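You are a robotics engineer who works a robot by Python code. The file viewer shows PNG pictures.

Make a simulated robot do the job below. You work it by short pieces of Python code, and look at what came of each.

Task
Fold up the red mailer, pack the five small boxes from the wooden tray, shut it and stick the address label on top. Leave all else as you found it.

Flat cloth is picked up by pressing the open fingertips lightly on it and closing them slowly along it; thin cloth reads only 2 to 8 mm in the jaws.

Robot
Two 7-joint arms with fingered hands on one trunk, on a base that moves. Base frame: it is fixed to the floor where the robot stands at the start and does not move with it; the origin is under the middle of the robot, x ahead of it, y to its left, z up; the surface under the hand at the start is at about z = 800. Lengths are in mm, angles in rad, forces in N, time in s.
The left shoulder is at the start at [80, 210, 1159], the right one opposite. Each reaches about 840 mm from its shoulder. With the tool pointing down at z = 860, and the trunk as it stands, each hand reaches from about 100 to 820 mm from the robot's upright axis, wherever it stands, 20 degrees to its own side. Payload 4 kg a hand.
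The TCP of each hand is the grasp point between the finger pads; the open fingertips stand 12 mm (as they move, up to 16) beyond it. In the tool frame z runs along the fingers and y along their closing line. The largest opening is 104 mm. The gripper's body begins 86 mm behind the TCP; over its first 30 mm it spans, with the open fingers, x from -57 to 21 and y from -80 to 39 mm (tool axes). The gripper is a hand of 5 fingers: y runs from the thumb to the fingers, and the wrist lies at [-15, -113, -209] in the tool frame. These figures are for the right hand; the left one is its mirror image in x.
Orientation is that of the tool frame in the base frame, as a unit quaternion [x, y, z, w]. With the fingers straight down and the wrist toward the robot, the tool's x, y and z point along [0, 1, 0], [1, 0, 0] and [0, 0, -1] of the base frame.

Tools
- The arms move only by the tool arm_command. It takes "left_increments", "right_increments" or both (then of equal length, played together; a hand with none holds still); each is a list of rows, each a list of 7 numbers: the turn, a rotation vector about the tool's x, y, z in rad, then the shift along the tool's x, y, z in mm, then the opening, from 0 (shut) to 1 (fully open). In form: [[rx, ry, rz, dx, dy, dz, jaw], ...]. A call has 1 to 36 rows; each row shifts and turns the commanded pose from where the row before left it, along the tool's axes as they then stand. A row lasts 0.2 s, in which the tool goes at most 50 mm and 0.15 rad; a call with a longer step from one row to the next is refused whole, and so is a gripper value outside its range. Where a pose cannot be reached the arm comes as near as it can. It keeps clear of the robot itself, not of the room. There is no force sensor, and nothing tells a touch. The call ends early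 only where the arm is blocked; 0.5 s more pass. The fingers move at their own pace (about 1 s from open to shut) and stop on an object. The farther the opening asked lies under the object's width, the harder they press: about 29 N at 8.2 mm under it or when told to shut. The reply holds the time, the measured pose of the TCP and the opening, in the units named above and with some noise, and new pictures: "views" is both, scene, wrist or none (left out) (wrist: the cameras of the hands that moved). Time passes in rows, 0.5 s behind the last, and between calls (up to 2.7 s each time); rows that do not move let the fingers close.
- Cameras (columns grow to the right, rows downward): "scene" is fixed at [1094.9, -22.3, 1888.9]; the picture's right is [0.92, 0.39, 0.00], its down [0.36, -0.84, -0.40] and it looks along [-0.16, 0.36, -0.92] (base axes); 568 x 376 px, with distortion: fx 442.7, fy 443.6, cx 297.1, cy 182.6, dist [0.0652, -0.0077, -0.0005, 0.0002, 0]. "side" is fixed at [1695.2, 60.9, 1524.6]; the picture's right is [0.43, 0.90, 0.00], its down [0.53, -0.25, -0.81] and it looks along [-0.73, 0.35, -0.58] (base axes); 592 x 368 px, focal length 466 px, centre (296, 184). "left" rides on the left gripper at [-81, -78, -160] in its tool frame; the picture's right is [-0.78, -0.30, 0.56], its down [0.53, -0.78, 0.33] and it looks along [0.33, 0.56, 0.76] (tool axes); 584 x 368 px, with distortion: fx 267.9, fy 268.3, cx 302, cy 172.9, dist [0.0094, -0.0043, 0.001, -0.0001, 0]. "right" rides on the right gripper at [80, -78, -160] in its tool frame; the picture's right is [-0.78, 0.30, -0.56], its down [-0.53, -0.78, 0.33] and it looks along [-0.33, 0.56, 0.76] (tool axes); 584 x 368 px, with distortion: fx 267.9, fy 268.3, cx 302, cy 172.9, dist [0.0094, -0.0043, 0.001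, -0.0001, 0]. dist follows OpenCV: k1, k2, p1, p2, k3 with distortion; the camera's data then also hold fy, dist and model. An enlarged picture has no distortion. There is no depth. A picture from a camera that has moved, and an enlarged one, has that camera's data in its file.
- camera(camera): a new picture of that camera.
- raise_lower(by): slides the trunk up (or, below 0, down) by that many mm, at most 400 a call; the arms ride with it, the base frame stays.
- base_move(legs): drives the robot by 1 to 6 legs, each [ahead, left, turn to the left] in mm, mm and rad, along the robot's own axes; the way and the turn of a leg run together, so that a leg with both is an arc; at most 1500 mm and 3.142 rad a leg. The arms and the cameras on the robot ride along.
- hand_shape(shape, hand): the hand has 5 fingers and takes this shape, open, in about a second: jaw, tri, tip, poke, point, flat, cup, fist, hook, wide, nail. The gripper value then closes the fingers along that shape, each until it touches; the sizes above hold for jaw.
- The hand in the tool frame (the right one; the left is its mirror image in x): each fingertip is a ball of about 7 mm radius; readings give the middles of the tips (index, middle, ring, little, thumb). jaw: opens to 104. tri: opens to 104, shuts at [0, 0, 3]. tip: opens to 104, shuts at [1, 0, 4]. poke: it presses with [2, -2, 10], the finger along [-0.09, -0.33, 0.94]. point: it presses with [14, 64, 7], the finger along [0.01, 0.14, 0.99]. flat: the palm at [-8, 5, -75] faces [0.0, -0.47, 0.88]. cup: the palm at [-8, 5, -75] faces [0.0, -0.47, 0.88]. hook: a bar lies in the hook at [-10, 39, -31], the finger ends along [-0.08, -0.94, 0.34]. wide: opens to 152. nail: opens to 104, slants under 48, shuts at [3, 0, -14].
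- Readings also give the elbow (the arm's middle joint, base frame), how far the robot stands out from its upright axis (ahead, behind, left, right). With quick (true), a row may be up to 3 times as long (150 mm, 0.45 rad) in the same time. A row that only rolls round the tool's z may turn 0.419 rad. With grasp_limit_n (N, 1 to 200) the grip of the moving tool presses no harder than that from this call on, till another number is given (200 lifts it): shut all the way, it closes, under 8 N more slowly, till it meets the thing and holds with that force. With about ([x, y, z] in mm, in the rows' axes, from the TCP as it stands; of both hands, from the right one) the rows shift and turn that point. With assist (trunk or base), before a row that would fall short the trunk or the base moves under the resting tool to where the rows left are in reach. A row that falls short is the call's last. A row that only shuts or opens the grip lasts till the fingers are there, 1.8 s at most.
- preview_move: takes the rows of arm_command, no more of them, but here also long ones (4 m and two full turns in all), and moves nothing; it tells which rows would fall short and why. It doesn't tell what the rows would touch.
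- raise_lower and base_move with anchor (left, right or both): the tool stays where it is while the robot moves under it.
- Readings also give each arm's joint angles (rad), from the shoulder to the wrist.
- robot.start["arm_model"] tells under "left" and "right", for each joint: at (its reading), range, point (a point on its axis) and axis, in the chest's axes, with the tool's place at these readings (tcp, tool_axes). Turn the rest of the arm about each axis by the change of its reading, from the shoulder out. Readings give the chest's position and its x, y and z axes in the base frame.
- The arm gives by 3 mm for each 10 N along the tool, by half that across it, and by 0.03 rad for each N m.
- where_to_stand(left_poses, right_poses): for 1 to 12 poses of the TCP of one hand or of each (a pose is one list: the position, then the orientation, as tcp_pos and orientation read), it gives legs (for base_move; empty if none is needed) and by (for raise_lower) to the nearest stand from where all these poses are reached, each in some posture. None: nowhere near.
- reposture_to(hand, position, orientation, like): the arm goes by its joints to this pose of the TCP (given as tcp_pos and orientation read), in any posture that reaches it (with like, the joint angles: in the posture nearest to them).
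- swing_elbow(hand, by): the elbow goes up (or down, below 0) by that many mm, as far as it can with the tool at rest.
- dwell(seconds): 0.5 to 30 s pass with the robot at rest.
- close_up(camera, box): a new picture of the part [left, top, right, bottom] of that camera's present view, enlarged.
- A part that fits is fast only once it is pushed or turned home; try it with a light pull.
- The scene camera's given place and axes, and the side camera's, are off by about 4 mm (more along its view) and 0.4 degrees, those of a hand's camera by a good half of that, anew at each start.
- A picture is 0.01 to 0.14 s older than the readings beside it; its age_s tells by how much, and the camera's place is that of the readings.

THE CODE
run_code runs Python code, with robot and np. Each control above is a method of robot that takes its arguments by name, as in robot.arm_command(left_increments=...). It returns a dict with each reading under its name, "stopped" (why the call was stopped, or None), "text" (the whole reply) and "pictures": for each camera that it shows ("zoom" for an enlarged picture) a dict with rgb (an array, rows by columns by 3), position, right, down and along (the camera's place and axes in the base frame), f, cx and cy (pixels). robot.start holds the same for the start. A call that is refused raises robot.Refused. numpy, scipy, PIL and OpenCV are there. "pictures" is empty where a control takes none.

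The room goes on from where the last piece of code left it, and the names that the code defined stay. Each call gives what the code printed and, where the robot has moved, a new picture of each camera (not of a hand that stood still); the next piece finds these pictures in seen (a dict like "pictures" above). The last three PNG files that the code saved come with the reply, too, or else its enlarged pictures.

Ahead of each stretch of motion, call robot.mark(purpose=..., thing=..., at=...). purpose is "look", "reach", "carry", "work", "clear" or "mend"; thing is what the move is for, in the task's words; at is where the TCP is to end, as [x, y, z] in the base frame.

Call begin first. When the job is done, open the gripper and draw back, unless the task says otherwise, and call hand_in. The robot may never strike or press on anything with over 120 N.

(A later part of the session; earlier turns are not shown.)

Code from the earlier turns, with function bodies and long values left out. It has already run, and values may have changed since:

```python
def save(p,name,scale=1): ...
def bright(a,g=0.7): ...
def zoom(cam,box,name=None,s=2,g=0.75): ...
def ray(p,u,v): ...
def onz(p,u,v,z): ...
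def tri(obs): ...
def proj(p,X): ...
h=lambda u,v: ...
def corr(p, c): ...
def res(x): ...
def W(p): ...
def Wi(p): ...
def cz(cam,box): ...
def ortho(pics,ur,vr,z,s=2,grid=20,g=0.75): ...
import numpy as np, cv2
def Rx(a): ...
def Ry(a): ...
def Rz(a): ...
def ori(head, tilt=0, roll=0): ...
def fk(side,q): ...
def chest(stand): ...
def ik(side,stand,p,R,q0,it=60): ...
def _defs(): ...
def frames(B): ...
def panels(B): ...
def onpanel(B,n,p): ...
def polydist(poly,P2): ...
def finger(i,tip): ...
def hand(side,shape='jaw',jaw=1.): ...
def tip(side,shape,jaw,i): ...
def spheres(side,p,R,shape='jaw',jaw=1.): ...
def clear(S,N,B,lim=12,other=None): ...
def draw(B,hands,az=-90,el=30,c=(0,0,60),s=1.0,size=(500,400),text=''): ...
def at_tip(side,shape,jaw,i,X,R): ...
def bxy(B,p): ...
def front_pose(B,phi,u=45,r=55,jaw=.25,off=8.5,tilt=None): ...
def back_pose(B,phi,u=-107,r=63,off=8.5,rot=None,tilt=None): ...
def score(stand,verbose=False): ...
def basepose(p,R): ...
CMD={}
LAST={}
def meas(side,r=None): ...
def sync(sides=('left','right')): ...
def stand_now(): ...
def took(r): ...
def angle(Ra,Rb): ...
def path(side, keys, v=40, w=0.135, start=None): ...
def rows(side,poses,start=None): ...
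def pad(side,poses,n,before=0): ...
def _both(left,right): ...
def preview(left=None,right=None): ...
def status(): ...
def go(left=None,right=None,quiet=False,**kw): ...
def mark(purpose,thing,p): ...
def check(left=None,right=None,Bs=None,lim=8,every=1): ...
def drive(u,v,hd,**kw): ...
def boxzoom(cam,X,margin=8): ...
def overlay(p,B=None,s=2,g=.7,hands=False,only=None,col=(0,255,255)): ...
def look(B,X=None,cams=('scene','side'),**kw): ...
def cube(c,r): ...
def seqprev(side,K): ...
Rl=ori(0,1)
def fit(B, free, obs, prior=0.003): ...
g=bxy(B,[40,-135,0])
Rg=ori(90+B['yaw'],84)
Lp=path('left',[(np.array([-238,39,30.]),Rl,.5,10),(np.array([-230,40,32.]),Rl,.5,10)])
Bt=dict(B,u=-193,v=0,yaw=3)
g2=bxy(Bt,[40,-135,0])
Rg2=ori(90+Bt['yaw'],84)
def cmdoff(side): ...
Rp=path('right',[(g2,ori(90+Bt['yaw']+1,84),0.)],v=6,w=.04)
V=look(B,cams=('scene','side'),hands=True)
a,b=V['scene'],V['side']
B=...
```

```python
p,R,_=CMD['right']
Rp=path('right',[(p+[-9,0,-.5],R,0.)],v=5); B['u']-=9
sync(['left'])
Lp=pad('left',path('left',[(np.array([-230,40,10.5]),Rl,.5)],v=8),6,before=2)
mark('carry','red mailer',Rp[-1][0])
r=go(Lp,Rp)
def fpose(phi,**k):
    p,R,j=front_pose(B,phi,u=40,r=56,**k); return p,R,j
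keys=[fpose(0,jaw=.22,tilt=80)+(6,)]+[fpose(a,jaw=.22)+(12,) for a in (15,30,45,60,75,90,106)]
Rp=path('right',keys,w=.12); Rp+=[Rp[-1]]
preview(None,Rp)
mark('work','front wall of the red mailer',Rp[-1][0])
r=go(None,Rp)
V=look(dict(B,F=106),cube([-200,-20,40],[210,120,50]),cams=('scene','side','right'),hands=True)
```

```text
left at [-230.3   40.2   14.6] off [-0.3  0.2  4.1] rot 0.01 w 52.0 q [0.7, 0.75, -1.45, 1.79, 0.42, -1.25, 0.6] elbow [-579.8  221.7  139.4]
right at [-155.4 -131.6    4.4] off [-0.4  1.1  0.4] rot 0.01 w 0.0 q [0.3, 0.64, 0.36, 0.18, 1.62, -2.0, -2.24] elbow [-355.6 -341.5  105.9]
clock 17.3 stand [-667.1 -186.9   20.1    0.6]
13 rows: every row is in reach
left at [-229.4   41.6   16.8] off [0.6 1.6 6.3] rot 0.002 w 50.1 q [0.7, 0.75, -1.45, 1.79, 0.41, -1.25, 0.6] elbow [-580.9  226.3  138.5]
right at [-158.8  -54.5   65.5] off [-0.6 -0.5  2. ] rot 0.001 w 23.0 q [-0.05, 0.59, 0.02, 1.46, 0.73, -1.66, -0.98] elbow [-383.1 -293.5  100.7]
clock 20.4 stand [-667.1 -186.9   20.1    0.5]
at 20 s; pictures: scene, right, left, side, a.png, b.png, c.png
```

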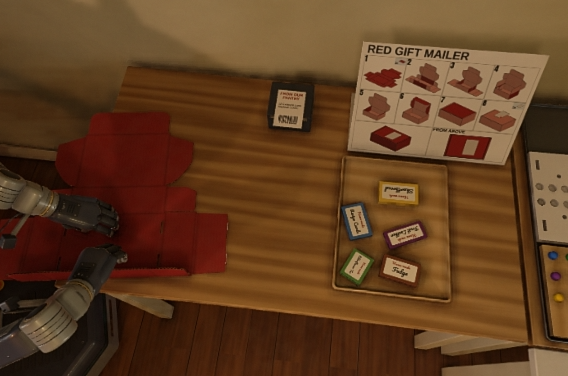

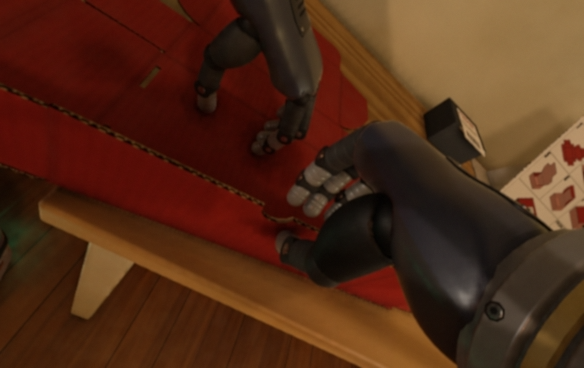

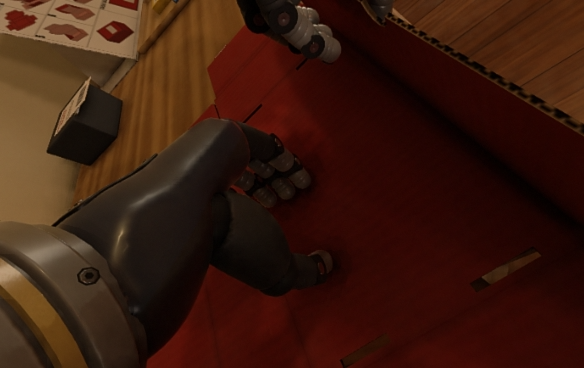

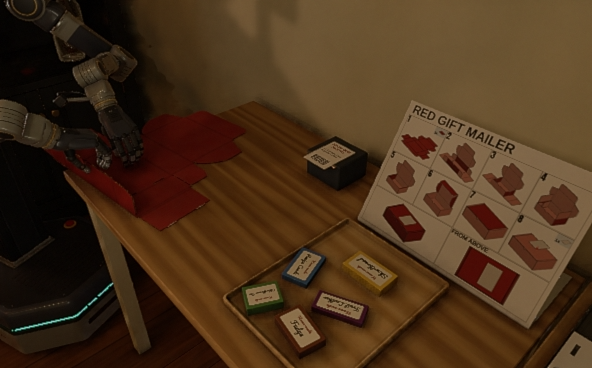

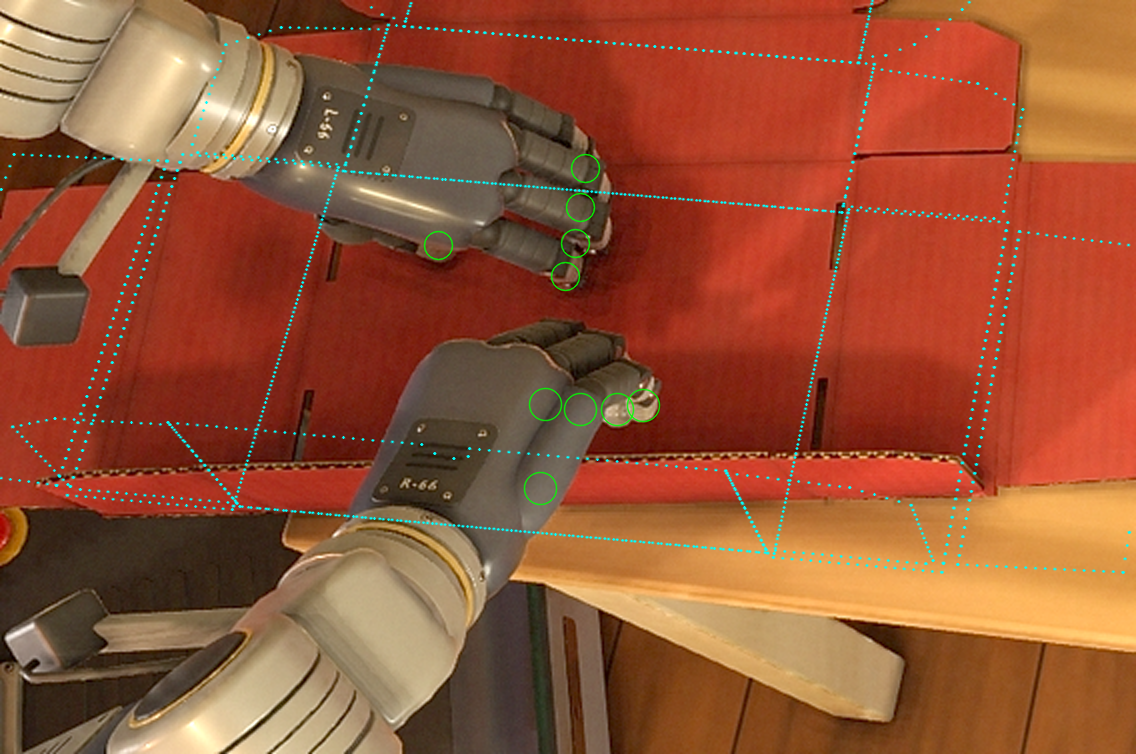

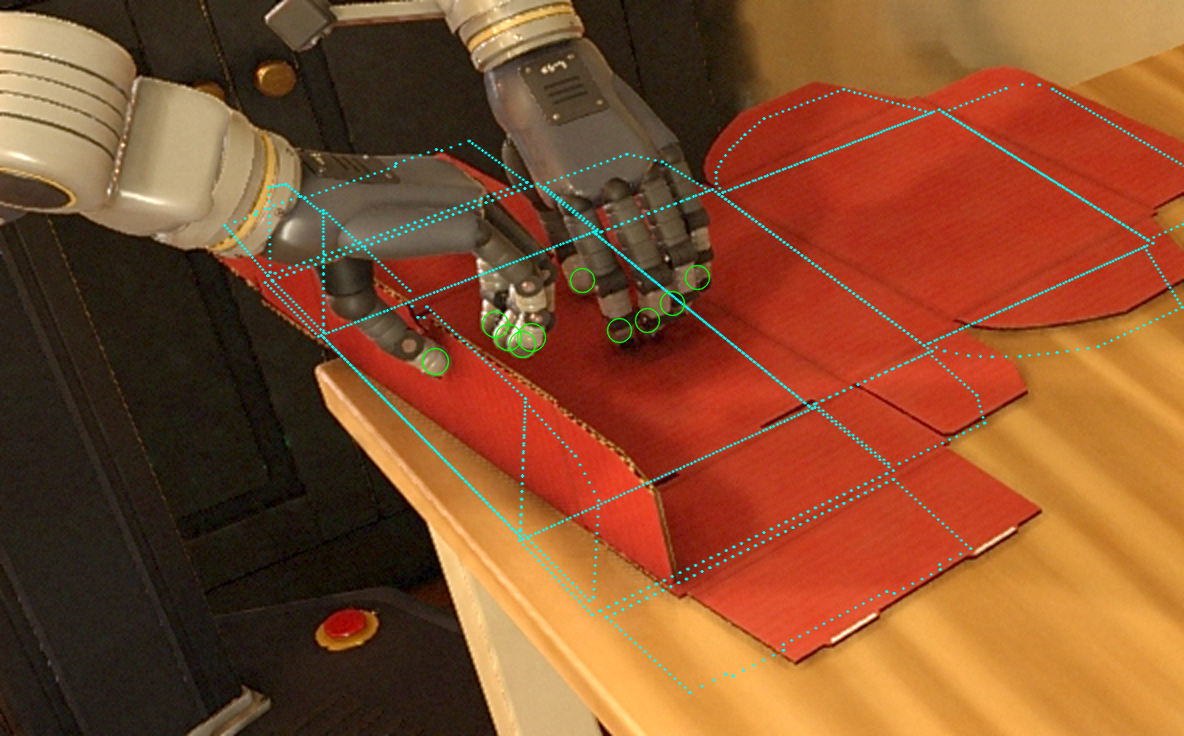

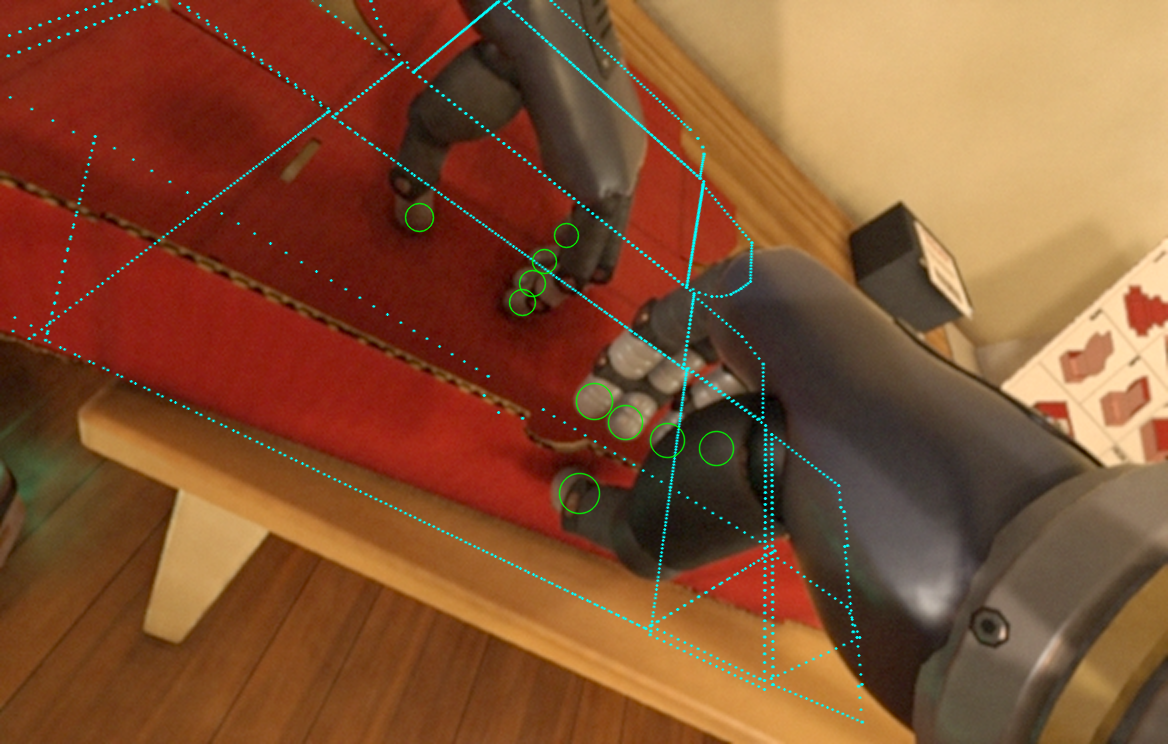

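```python
a,b=V['scene'],V['side']
obs=[(a,'base',(122.3,83,1.5),(857,156)),(a,'eBR',(199.5,141,1.5),(1021,42)),(a,'eBR',(175,152.5,1.5),(974,21)),(a,'base',(119,-26.5,1.5),(823,379)),(a,'base',(119,26.5,1.5),(834,269)),(a,'base',(-119,-26.5,1.5),(308,391)),(a,'base',(-119,26.5,1.5),(331,281)),
(a,'eFR',(175,-152.5),(957,457)),(a,'eFL',(-199.5,-141),(38,484)),(a,'sR',(202.5,-83),(997,494)),
(b,'iR',(284,76,1.5),(1040,511)),(b,'iR',(284,-76,1.5),(797,659)),(b,'base',(122.3,83,1.5),(857,385)),(b,'eFR',(199.5,-141),(655,490)),(b,'eFR',(199.5,-88.5),(675,575)),(b,'eBR',(199.5,141,1.5),(1026,392))]
B2=fit(dict(B,F=80,rx=0,ry=0,z=0),['u','v','yaw','F','rx','ry','z','B','sR'],obs,prior=.05)
save(overlay(a,B2),'a.png'); save(overlay(b,B2),'b.png'); 
c=cz('left',[0,0,583,367]); save(overlay(c,B2),'c.png'); print(LAST['left_fingertips'],LAST['right_fingertips'])
```

```text
{'u': -188.1, 'v': 13.1, 'yaw': 7.6, 'F': 89.4, 'rx': -1.4, 'ry': 0.1, 'z': 2.2, 'B': 1.9, 'sR': -0.2} res mm [ 1.2  0.7  0.7  1.   1.1  0.6  0.3 25.8  2.6  0.3  2.5  0.5  1.4  0.2  1.5  2.7]
[[-5.9, 33.2, 3.5], [10.6, 33.4, 4.0], [26.8, 33.3, -0.3], [42.9, 35.5, -11.5], [2.3, -30.5, 3.0]] [[6.1, 18.7, 4.0], [-9.8, 18.3, 4.3], [-27.7, 19.1, -0.2], [-43.2, 21.2, -11.6], [0.2, -16.8, 2.0]]
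at 20 s; pictures: a.png, b.png, c.png
```

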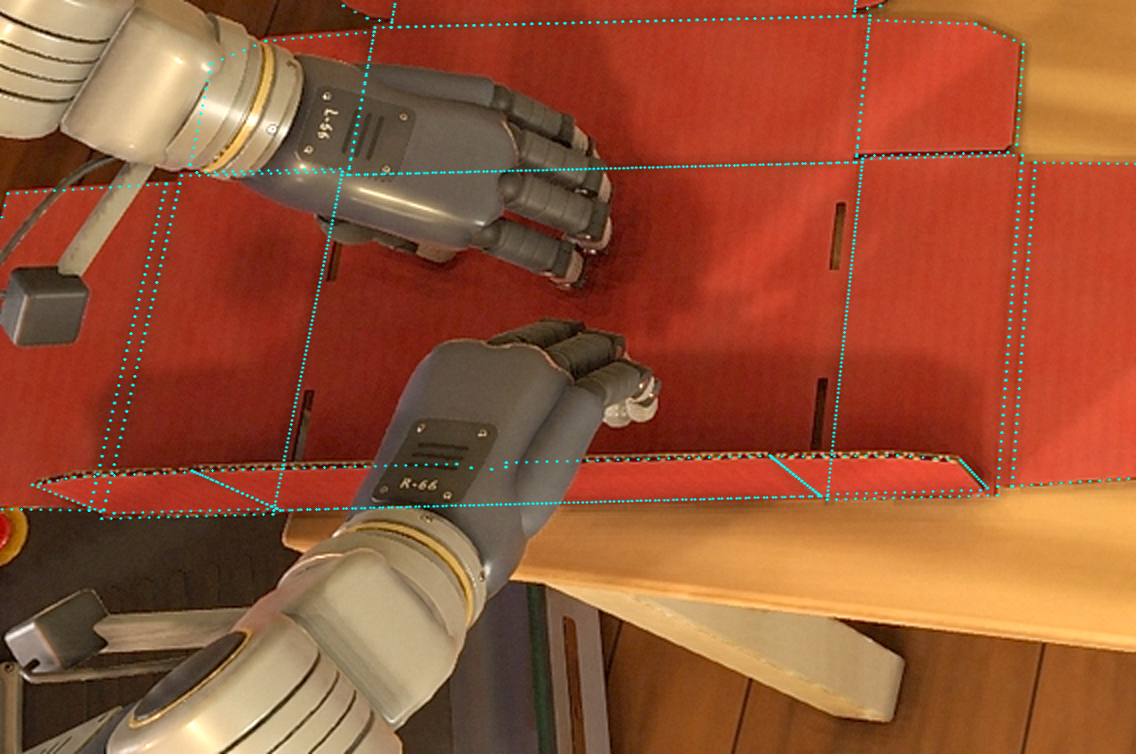

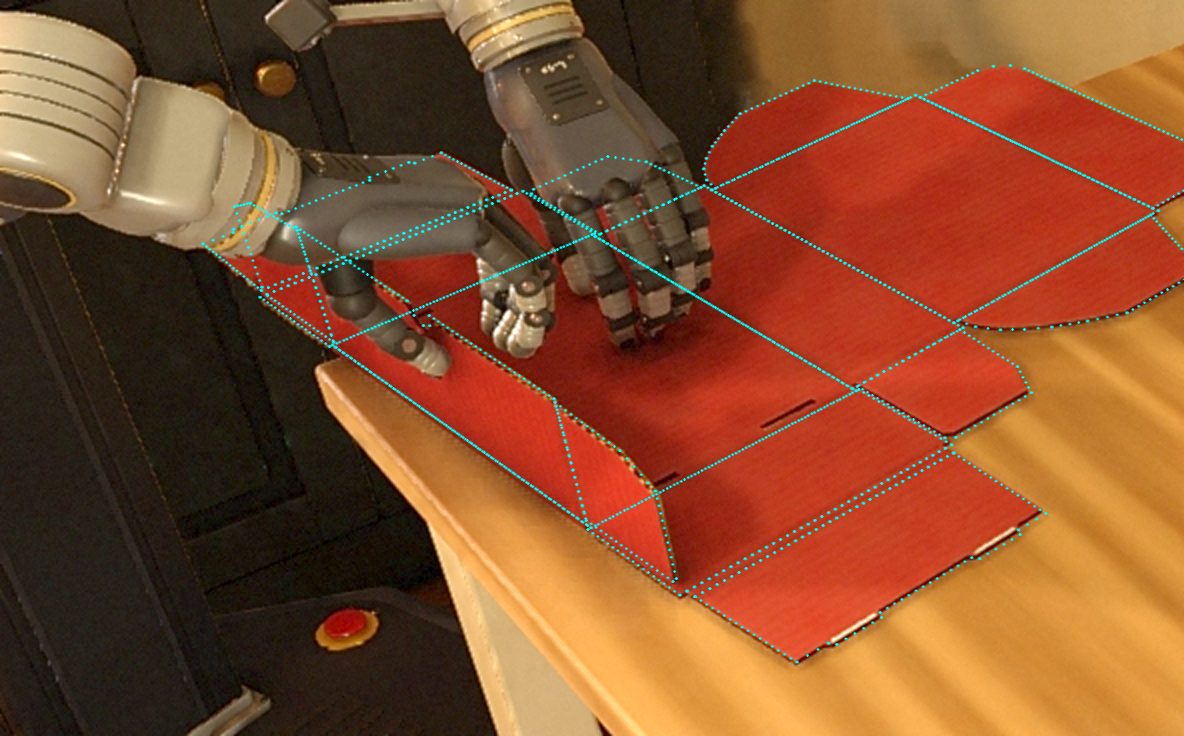

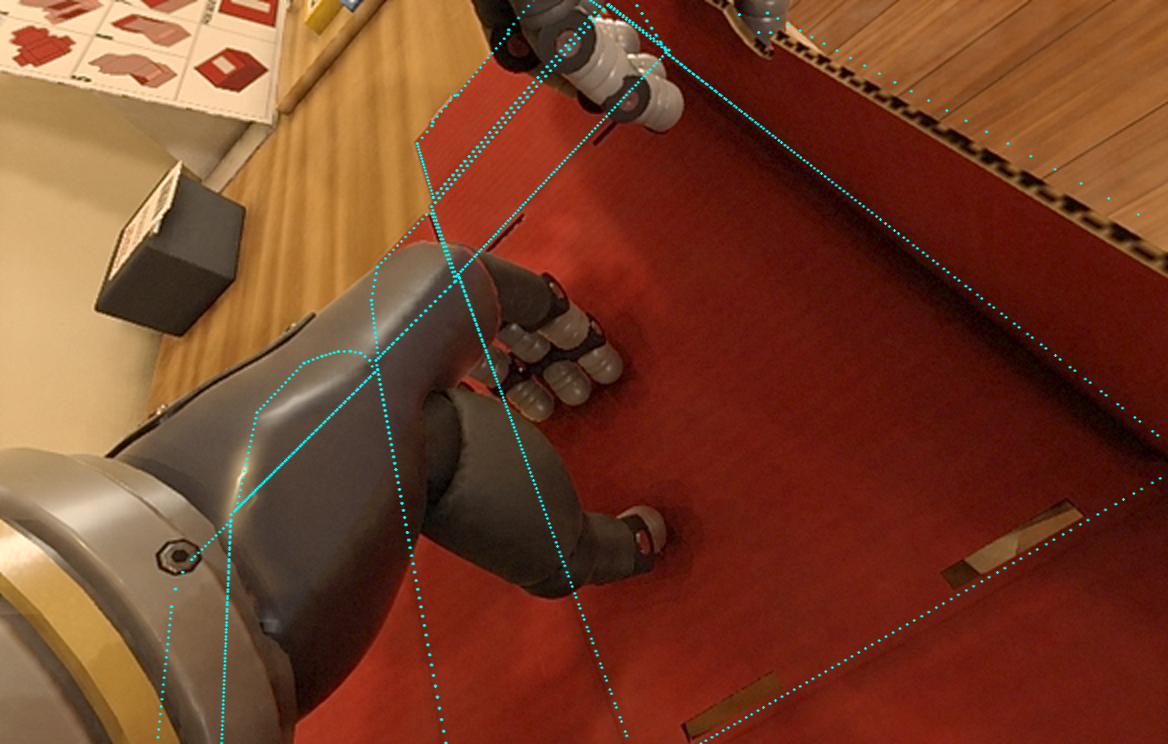

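```python
B=dict(B2,rx=0,ry=0,z=0,B=0,sR=0)
pl=CMD['left'][0]
def fpose(phi,**k): return front_pose(B,phi,u=19,r=56,**k)
print(fpose(90,jaw=.22)[0],CMD['right'][0])
Lp=path('left',[(pl+[0,0,-4.5],Rl,.5)],v=3)
def fp2(phi,tilt,jaw=.22):
    p,R,j=front_pose(B,phi,u=20,r=57,jaw=jaw,tilt=tilt); t=p+R@tip('right','jaw',jaw,4); R=ori(93,tilt); return at_tip('right','jaw',jaw,4,t,R),R,jaw
Rp=path('right',[fp2(92,9)+(5,),fp2(100,8)+(6,),fp2(109,7)+(5,)]); Rp=pad('right',Rp,len(Rp)+4,before=2)
check(Lp,Rp,dict(B,F=109),lim=-9)
mark('work','front wall of the red mailer',Rp[-1][0])
r=go(Lp,Rp)
V=look(dict(B,F=109),cube([-200,-20,40],[210,120,50]),cams=('scene','side'),hands=True)
```

```text
[-159.6  -56.2   66.7] [-158.2  -54.    63.5]
left at [-228.    44.5   15.5] off [2.  4.5 9.5] rot 0.005 w 52.5 q [0.7, 0.77, -1.46, 1.78, 0.43, -1.24, 0.6] elbow [-578.1  230.9  142.5]
right at [-160.9  -35.1   66.1] off [-1.1  0.4  2.8] rot 0.003 w 23.6 q [-0.09, 0.63, -0.01, 1.41, 0.71, -1.66, -0.96] elbow [-373.9 -288.8  106.4]
clock 22.5 stand [-667.1 -186.9   20.1    0.9]
at 22 s; pictures: scene, right, side, a.png, b.png
```

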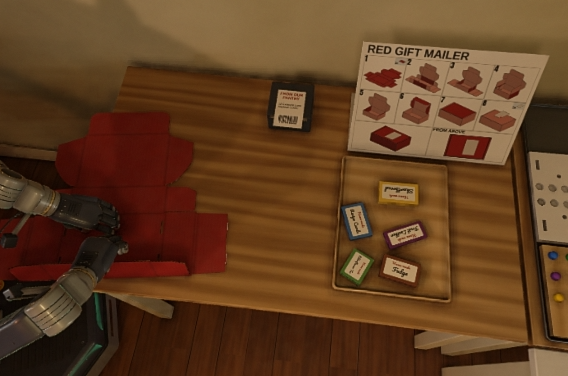

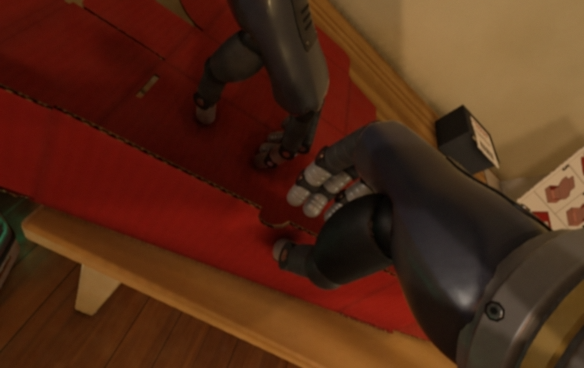

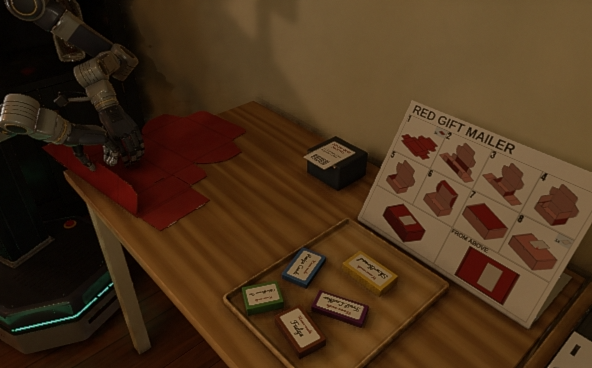

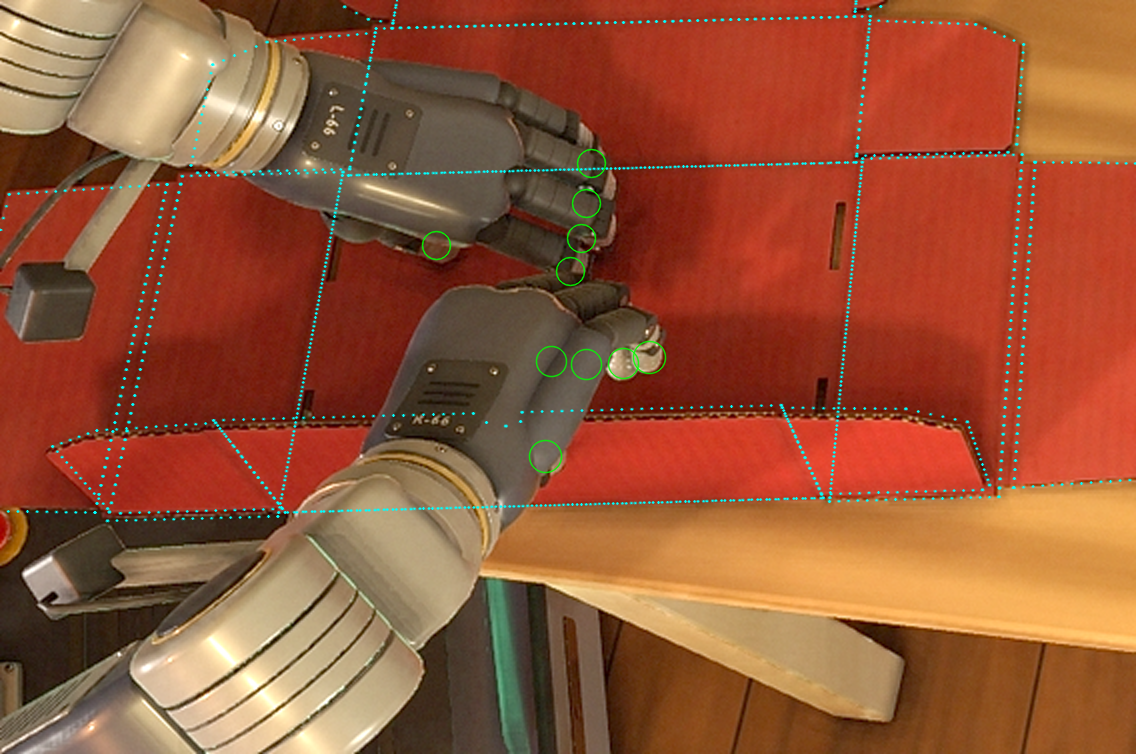

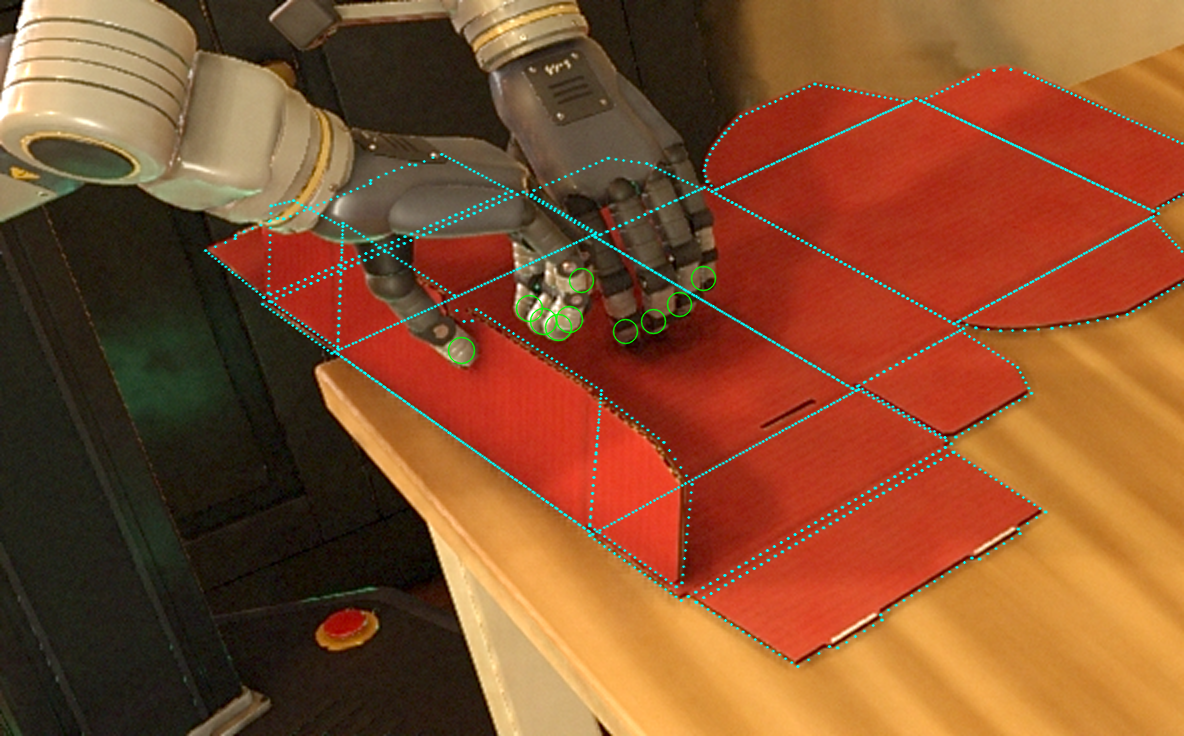

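```python
Rp=path('right',[(np.array([-158,-66,58.]),ori(93,5),.75,10)])
check(None,Rp,dict(B,F=75),lim=3)
mark('clear','front wall of the red mailer',Rp[-1][0])
r=go(None,Rp)
V=look(dict(B,F=80),cube([-200,-20,40],[210,120,50]),cams=('scene','side','left'),hands=True)
```

```text
0 right [-159.4  -43.1   62. ] {'F': (-4.0, 'thumb2')}
1 right [-158.9  -50.7   60.6] {'F': (-4.4, 'thumbtip')}
left at [-227.9   43.3   15.2] off [2.1 3.3 9.2] rot 0.002 w 54.0 q [0.7, 0.77, -1.46, 1.78, 0.42, -1.24, 0.6] elbow [-579.3  230.8  141.1]
right at [-159.3  -66.3   59.6] off [-1.3 -0.3  1.6] rot 0.002 w 77.1 q [-0.04, 0.61, -0.01, 1.44, 0.7, -1.71, -1.0] elbow [-373.4 -296.7  102.8]
clock 24.5 stand [-667.1 -187.    20.1    1.3]
at 25 s; pictures: scene, right, side, a.png, b.png, c.png
```

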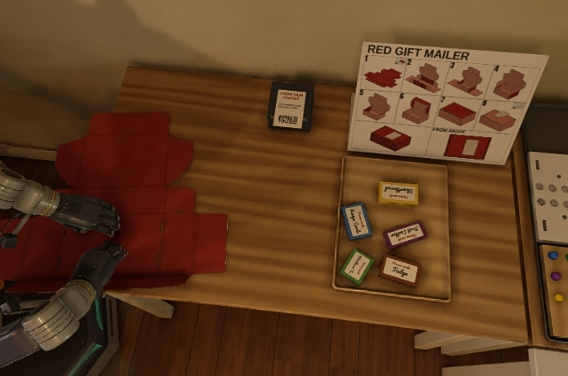

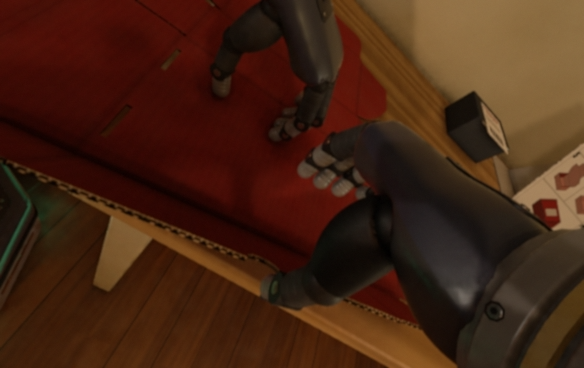

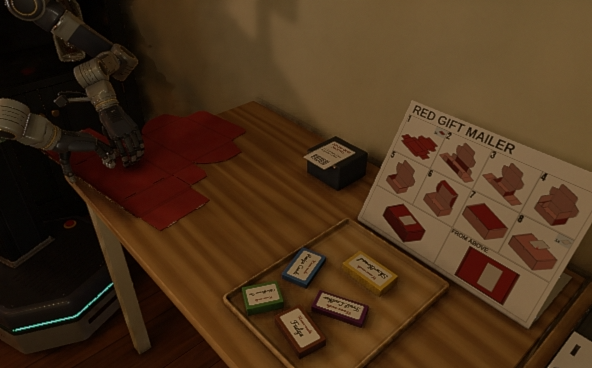

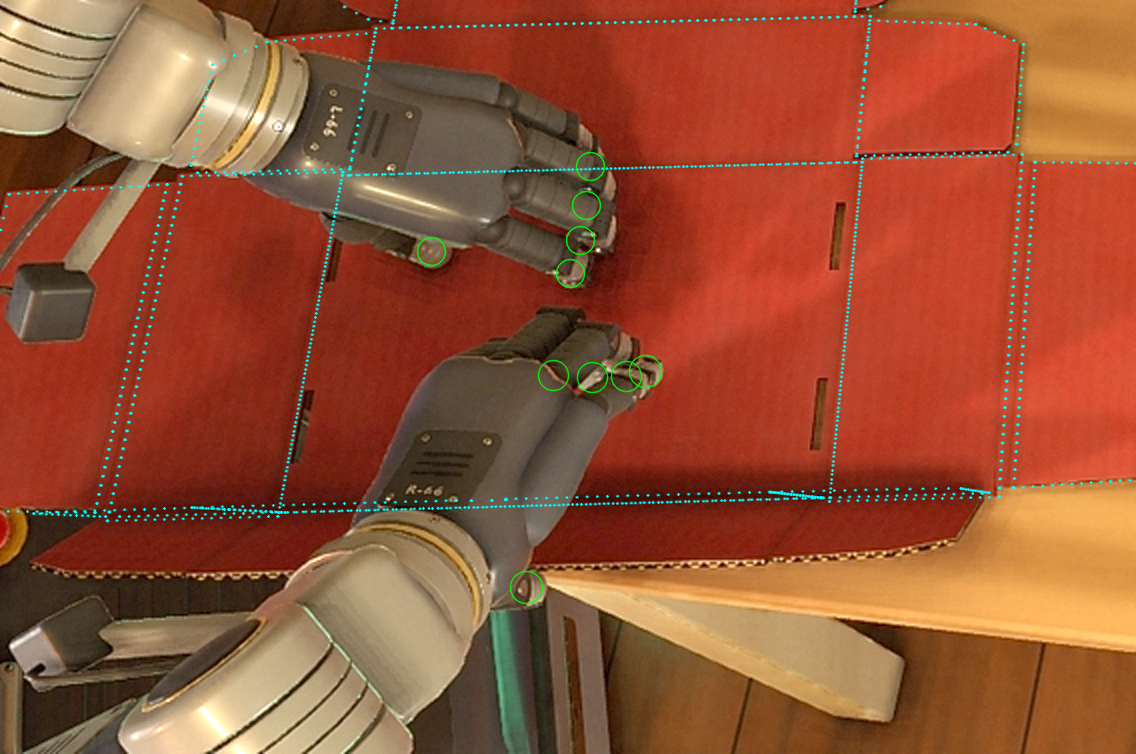

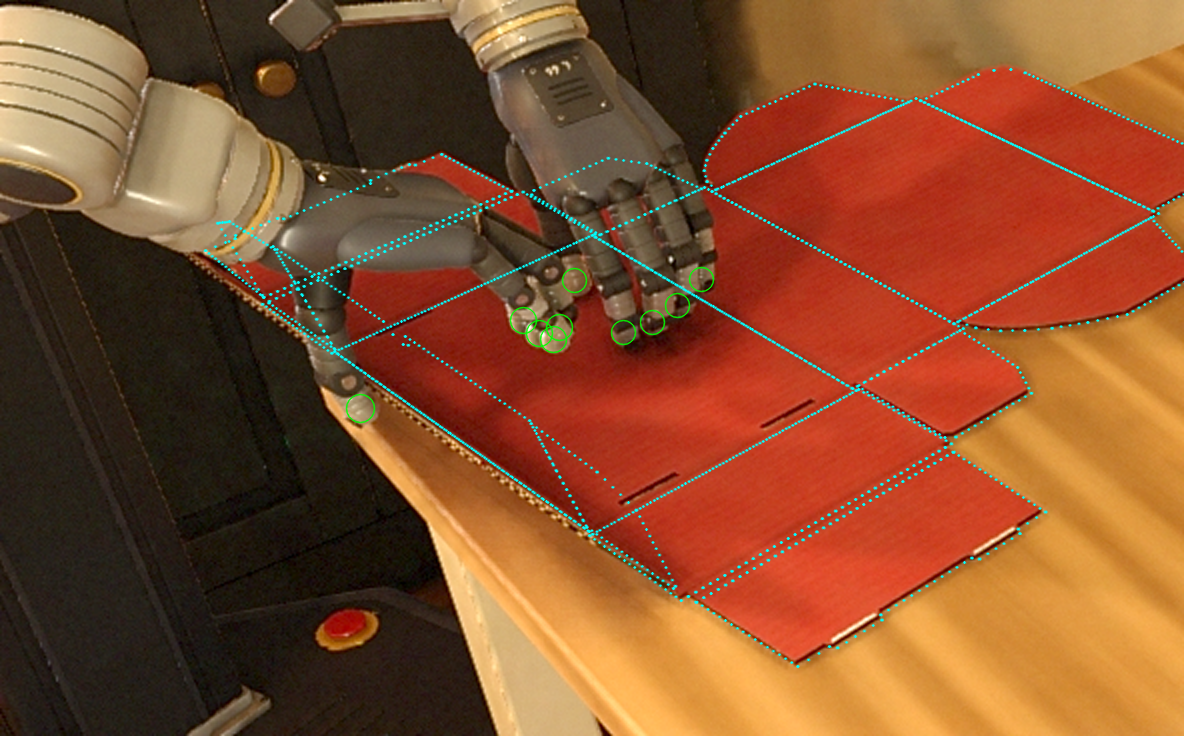

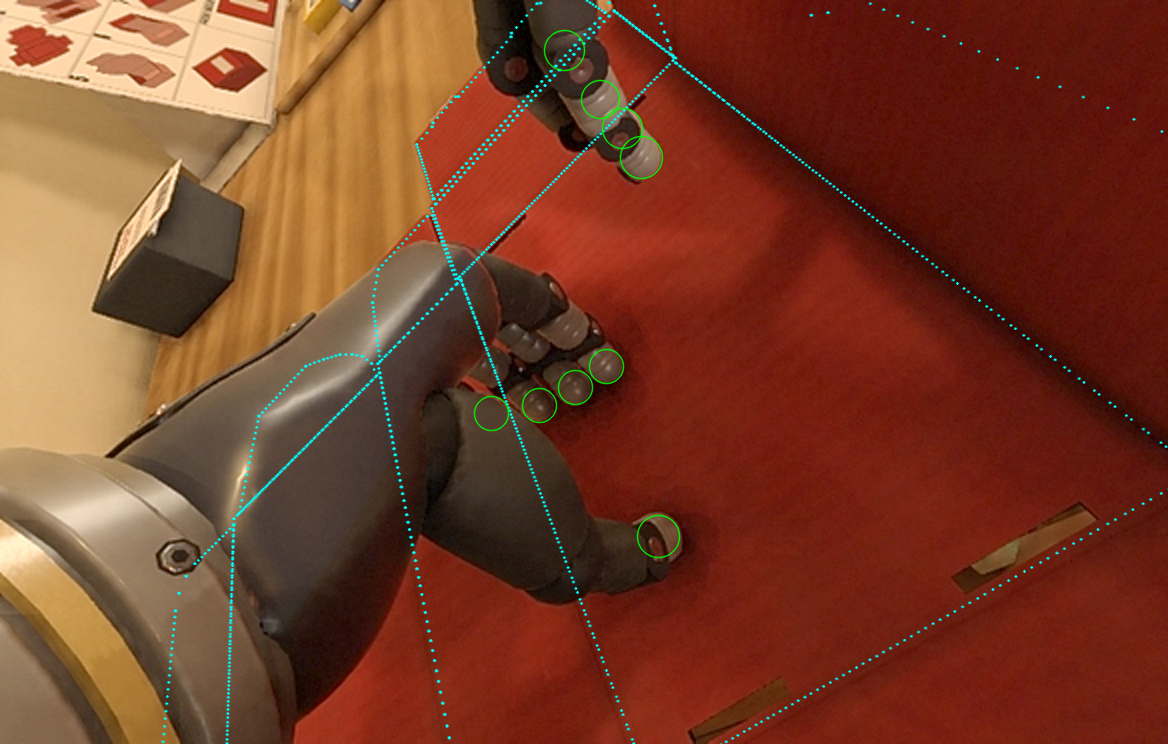

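```python
a,b=V['scene'],V['side']
B=fit(dict(B,F=60),['u','v','yaw','F'],[(a,'base',(122.3,83,1.5),(857,156)),(a,'eBR',(199.5,141,1.5),(1021,42)),(a,'base',(119,-26.5,1.5),(822,379)),(a,'base',(119,26.5,1.5),(834,269)),(a,'base',(-119,-26.5,1.5),(308,391)),(a,'base',(-119,-60,1.5),(296,463)),
(a,'eFR',(199.5,-141),(959,541)),(a,'eFL',(-199.5,-141),(33,565)),(a,'eFL',(-175,-152.5),(66,574)),(b,'iR',(284,76,1.5),(1040,511)),(b,'iR',(284,-76,1.5),(797,659))])
p,R=meas('right'); T=p+np.array(LAST['right_fingertips'])@R.T; Rf,tf=frames(B)['F']; print((T-tf)@Rf)
z=boxzoom('side',cube(T[4],[40,40,30])); save(overlay(z,None,hands=False,g=.6),'a.png')
z=cz('right',[180,200,380,330]); save(overlay(z,B,only=['F'],g=.6),'b.png')
```

```text
{'u': -189.5, 'v': 13.5, 'yaw': 7.5, 'F': 57.7} res mm [2.1 0.4 0.6 0.2 0.8 0.2 0.6 1.3 2.1 2.2 1.8]
[[  17.  -106.4   68.3]
 [  34.6 -107.6   67.1]
 [  51.  -111.2   68.1]
 [  64.8 -124.3   74.5]
 [  16.2 -149.7  -12.6]]
at 25 s; pictures: a.png, b.png
```

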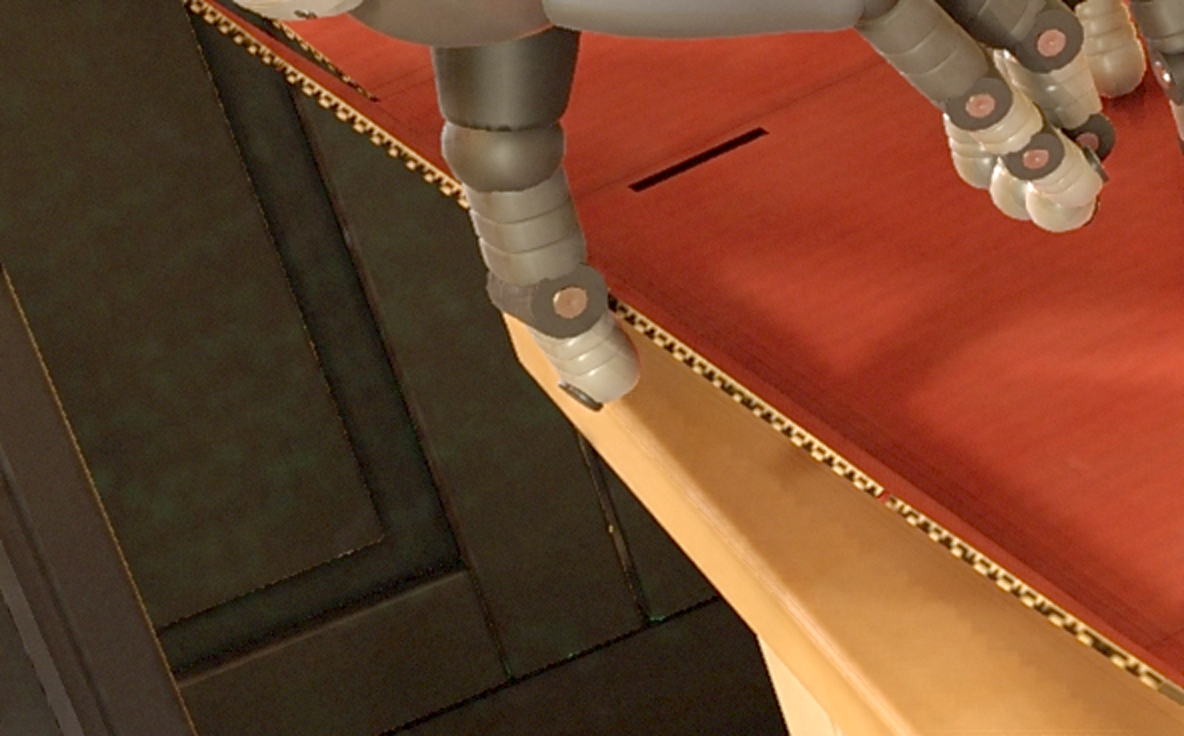

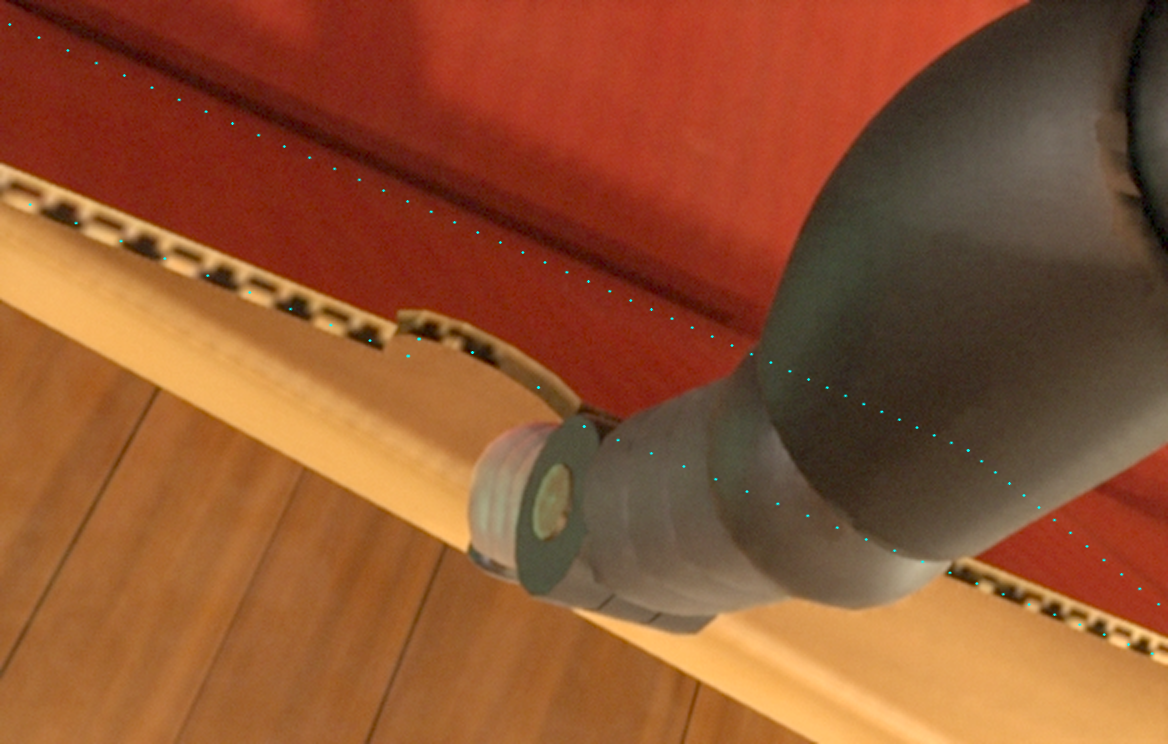

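```python
Rp=path('right',[fp2(48,18,.75)+(10,),fp2(30,38,.75)+(10,)])
for x in Rp[-1:]:
    for F in(25,30,35,40): print(F,clear(*spheres('right',x[0],x[1],'jaw',x[2]),dict(B,F=F),10))
mark('clear','front wall of the red mailer',Rp[-1][0])
r=go(None,Rp)
V=look(dict(B,F=45),cube([-200,-20,40],[210,120,50]),cams=('scene','side','right'),hands=True)
```

```text
25 {'F': (-9.5, 'thumb3')}
30 {'F': (-4.7, 'thumb2')}
35 {'F': (1.4, 'thumb2')}
40 {'F': (8.1, 'thumb2')}
left at [-228.2   41.8   16.4] off [ 1.8  1.8 10.4] rot 0.007 w 53.3 q [0.7, 0.77, -1.46, 1.78, 0.42, -1.24, 0.6] elbow [-581.   227.4  142.7]
right at [-154.9  -83.2   54.4] off [-1.  -1.1  1.1] rot 0.006 w 80.4 q [0.06, 0.42, 0.22, 1.33, 1.22, -1.6, -1.4] elbow [-421.2 -322.8   78.2]
clock 26.0 stand [-667.1 -186.9   20.1    1.3]
at 26 s; pictures: scene, right, side, a.png, b.png, c.png
```

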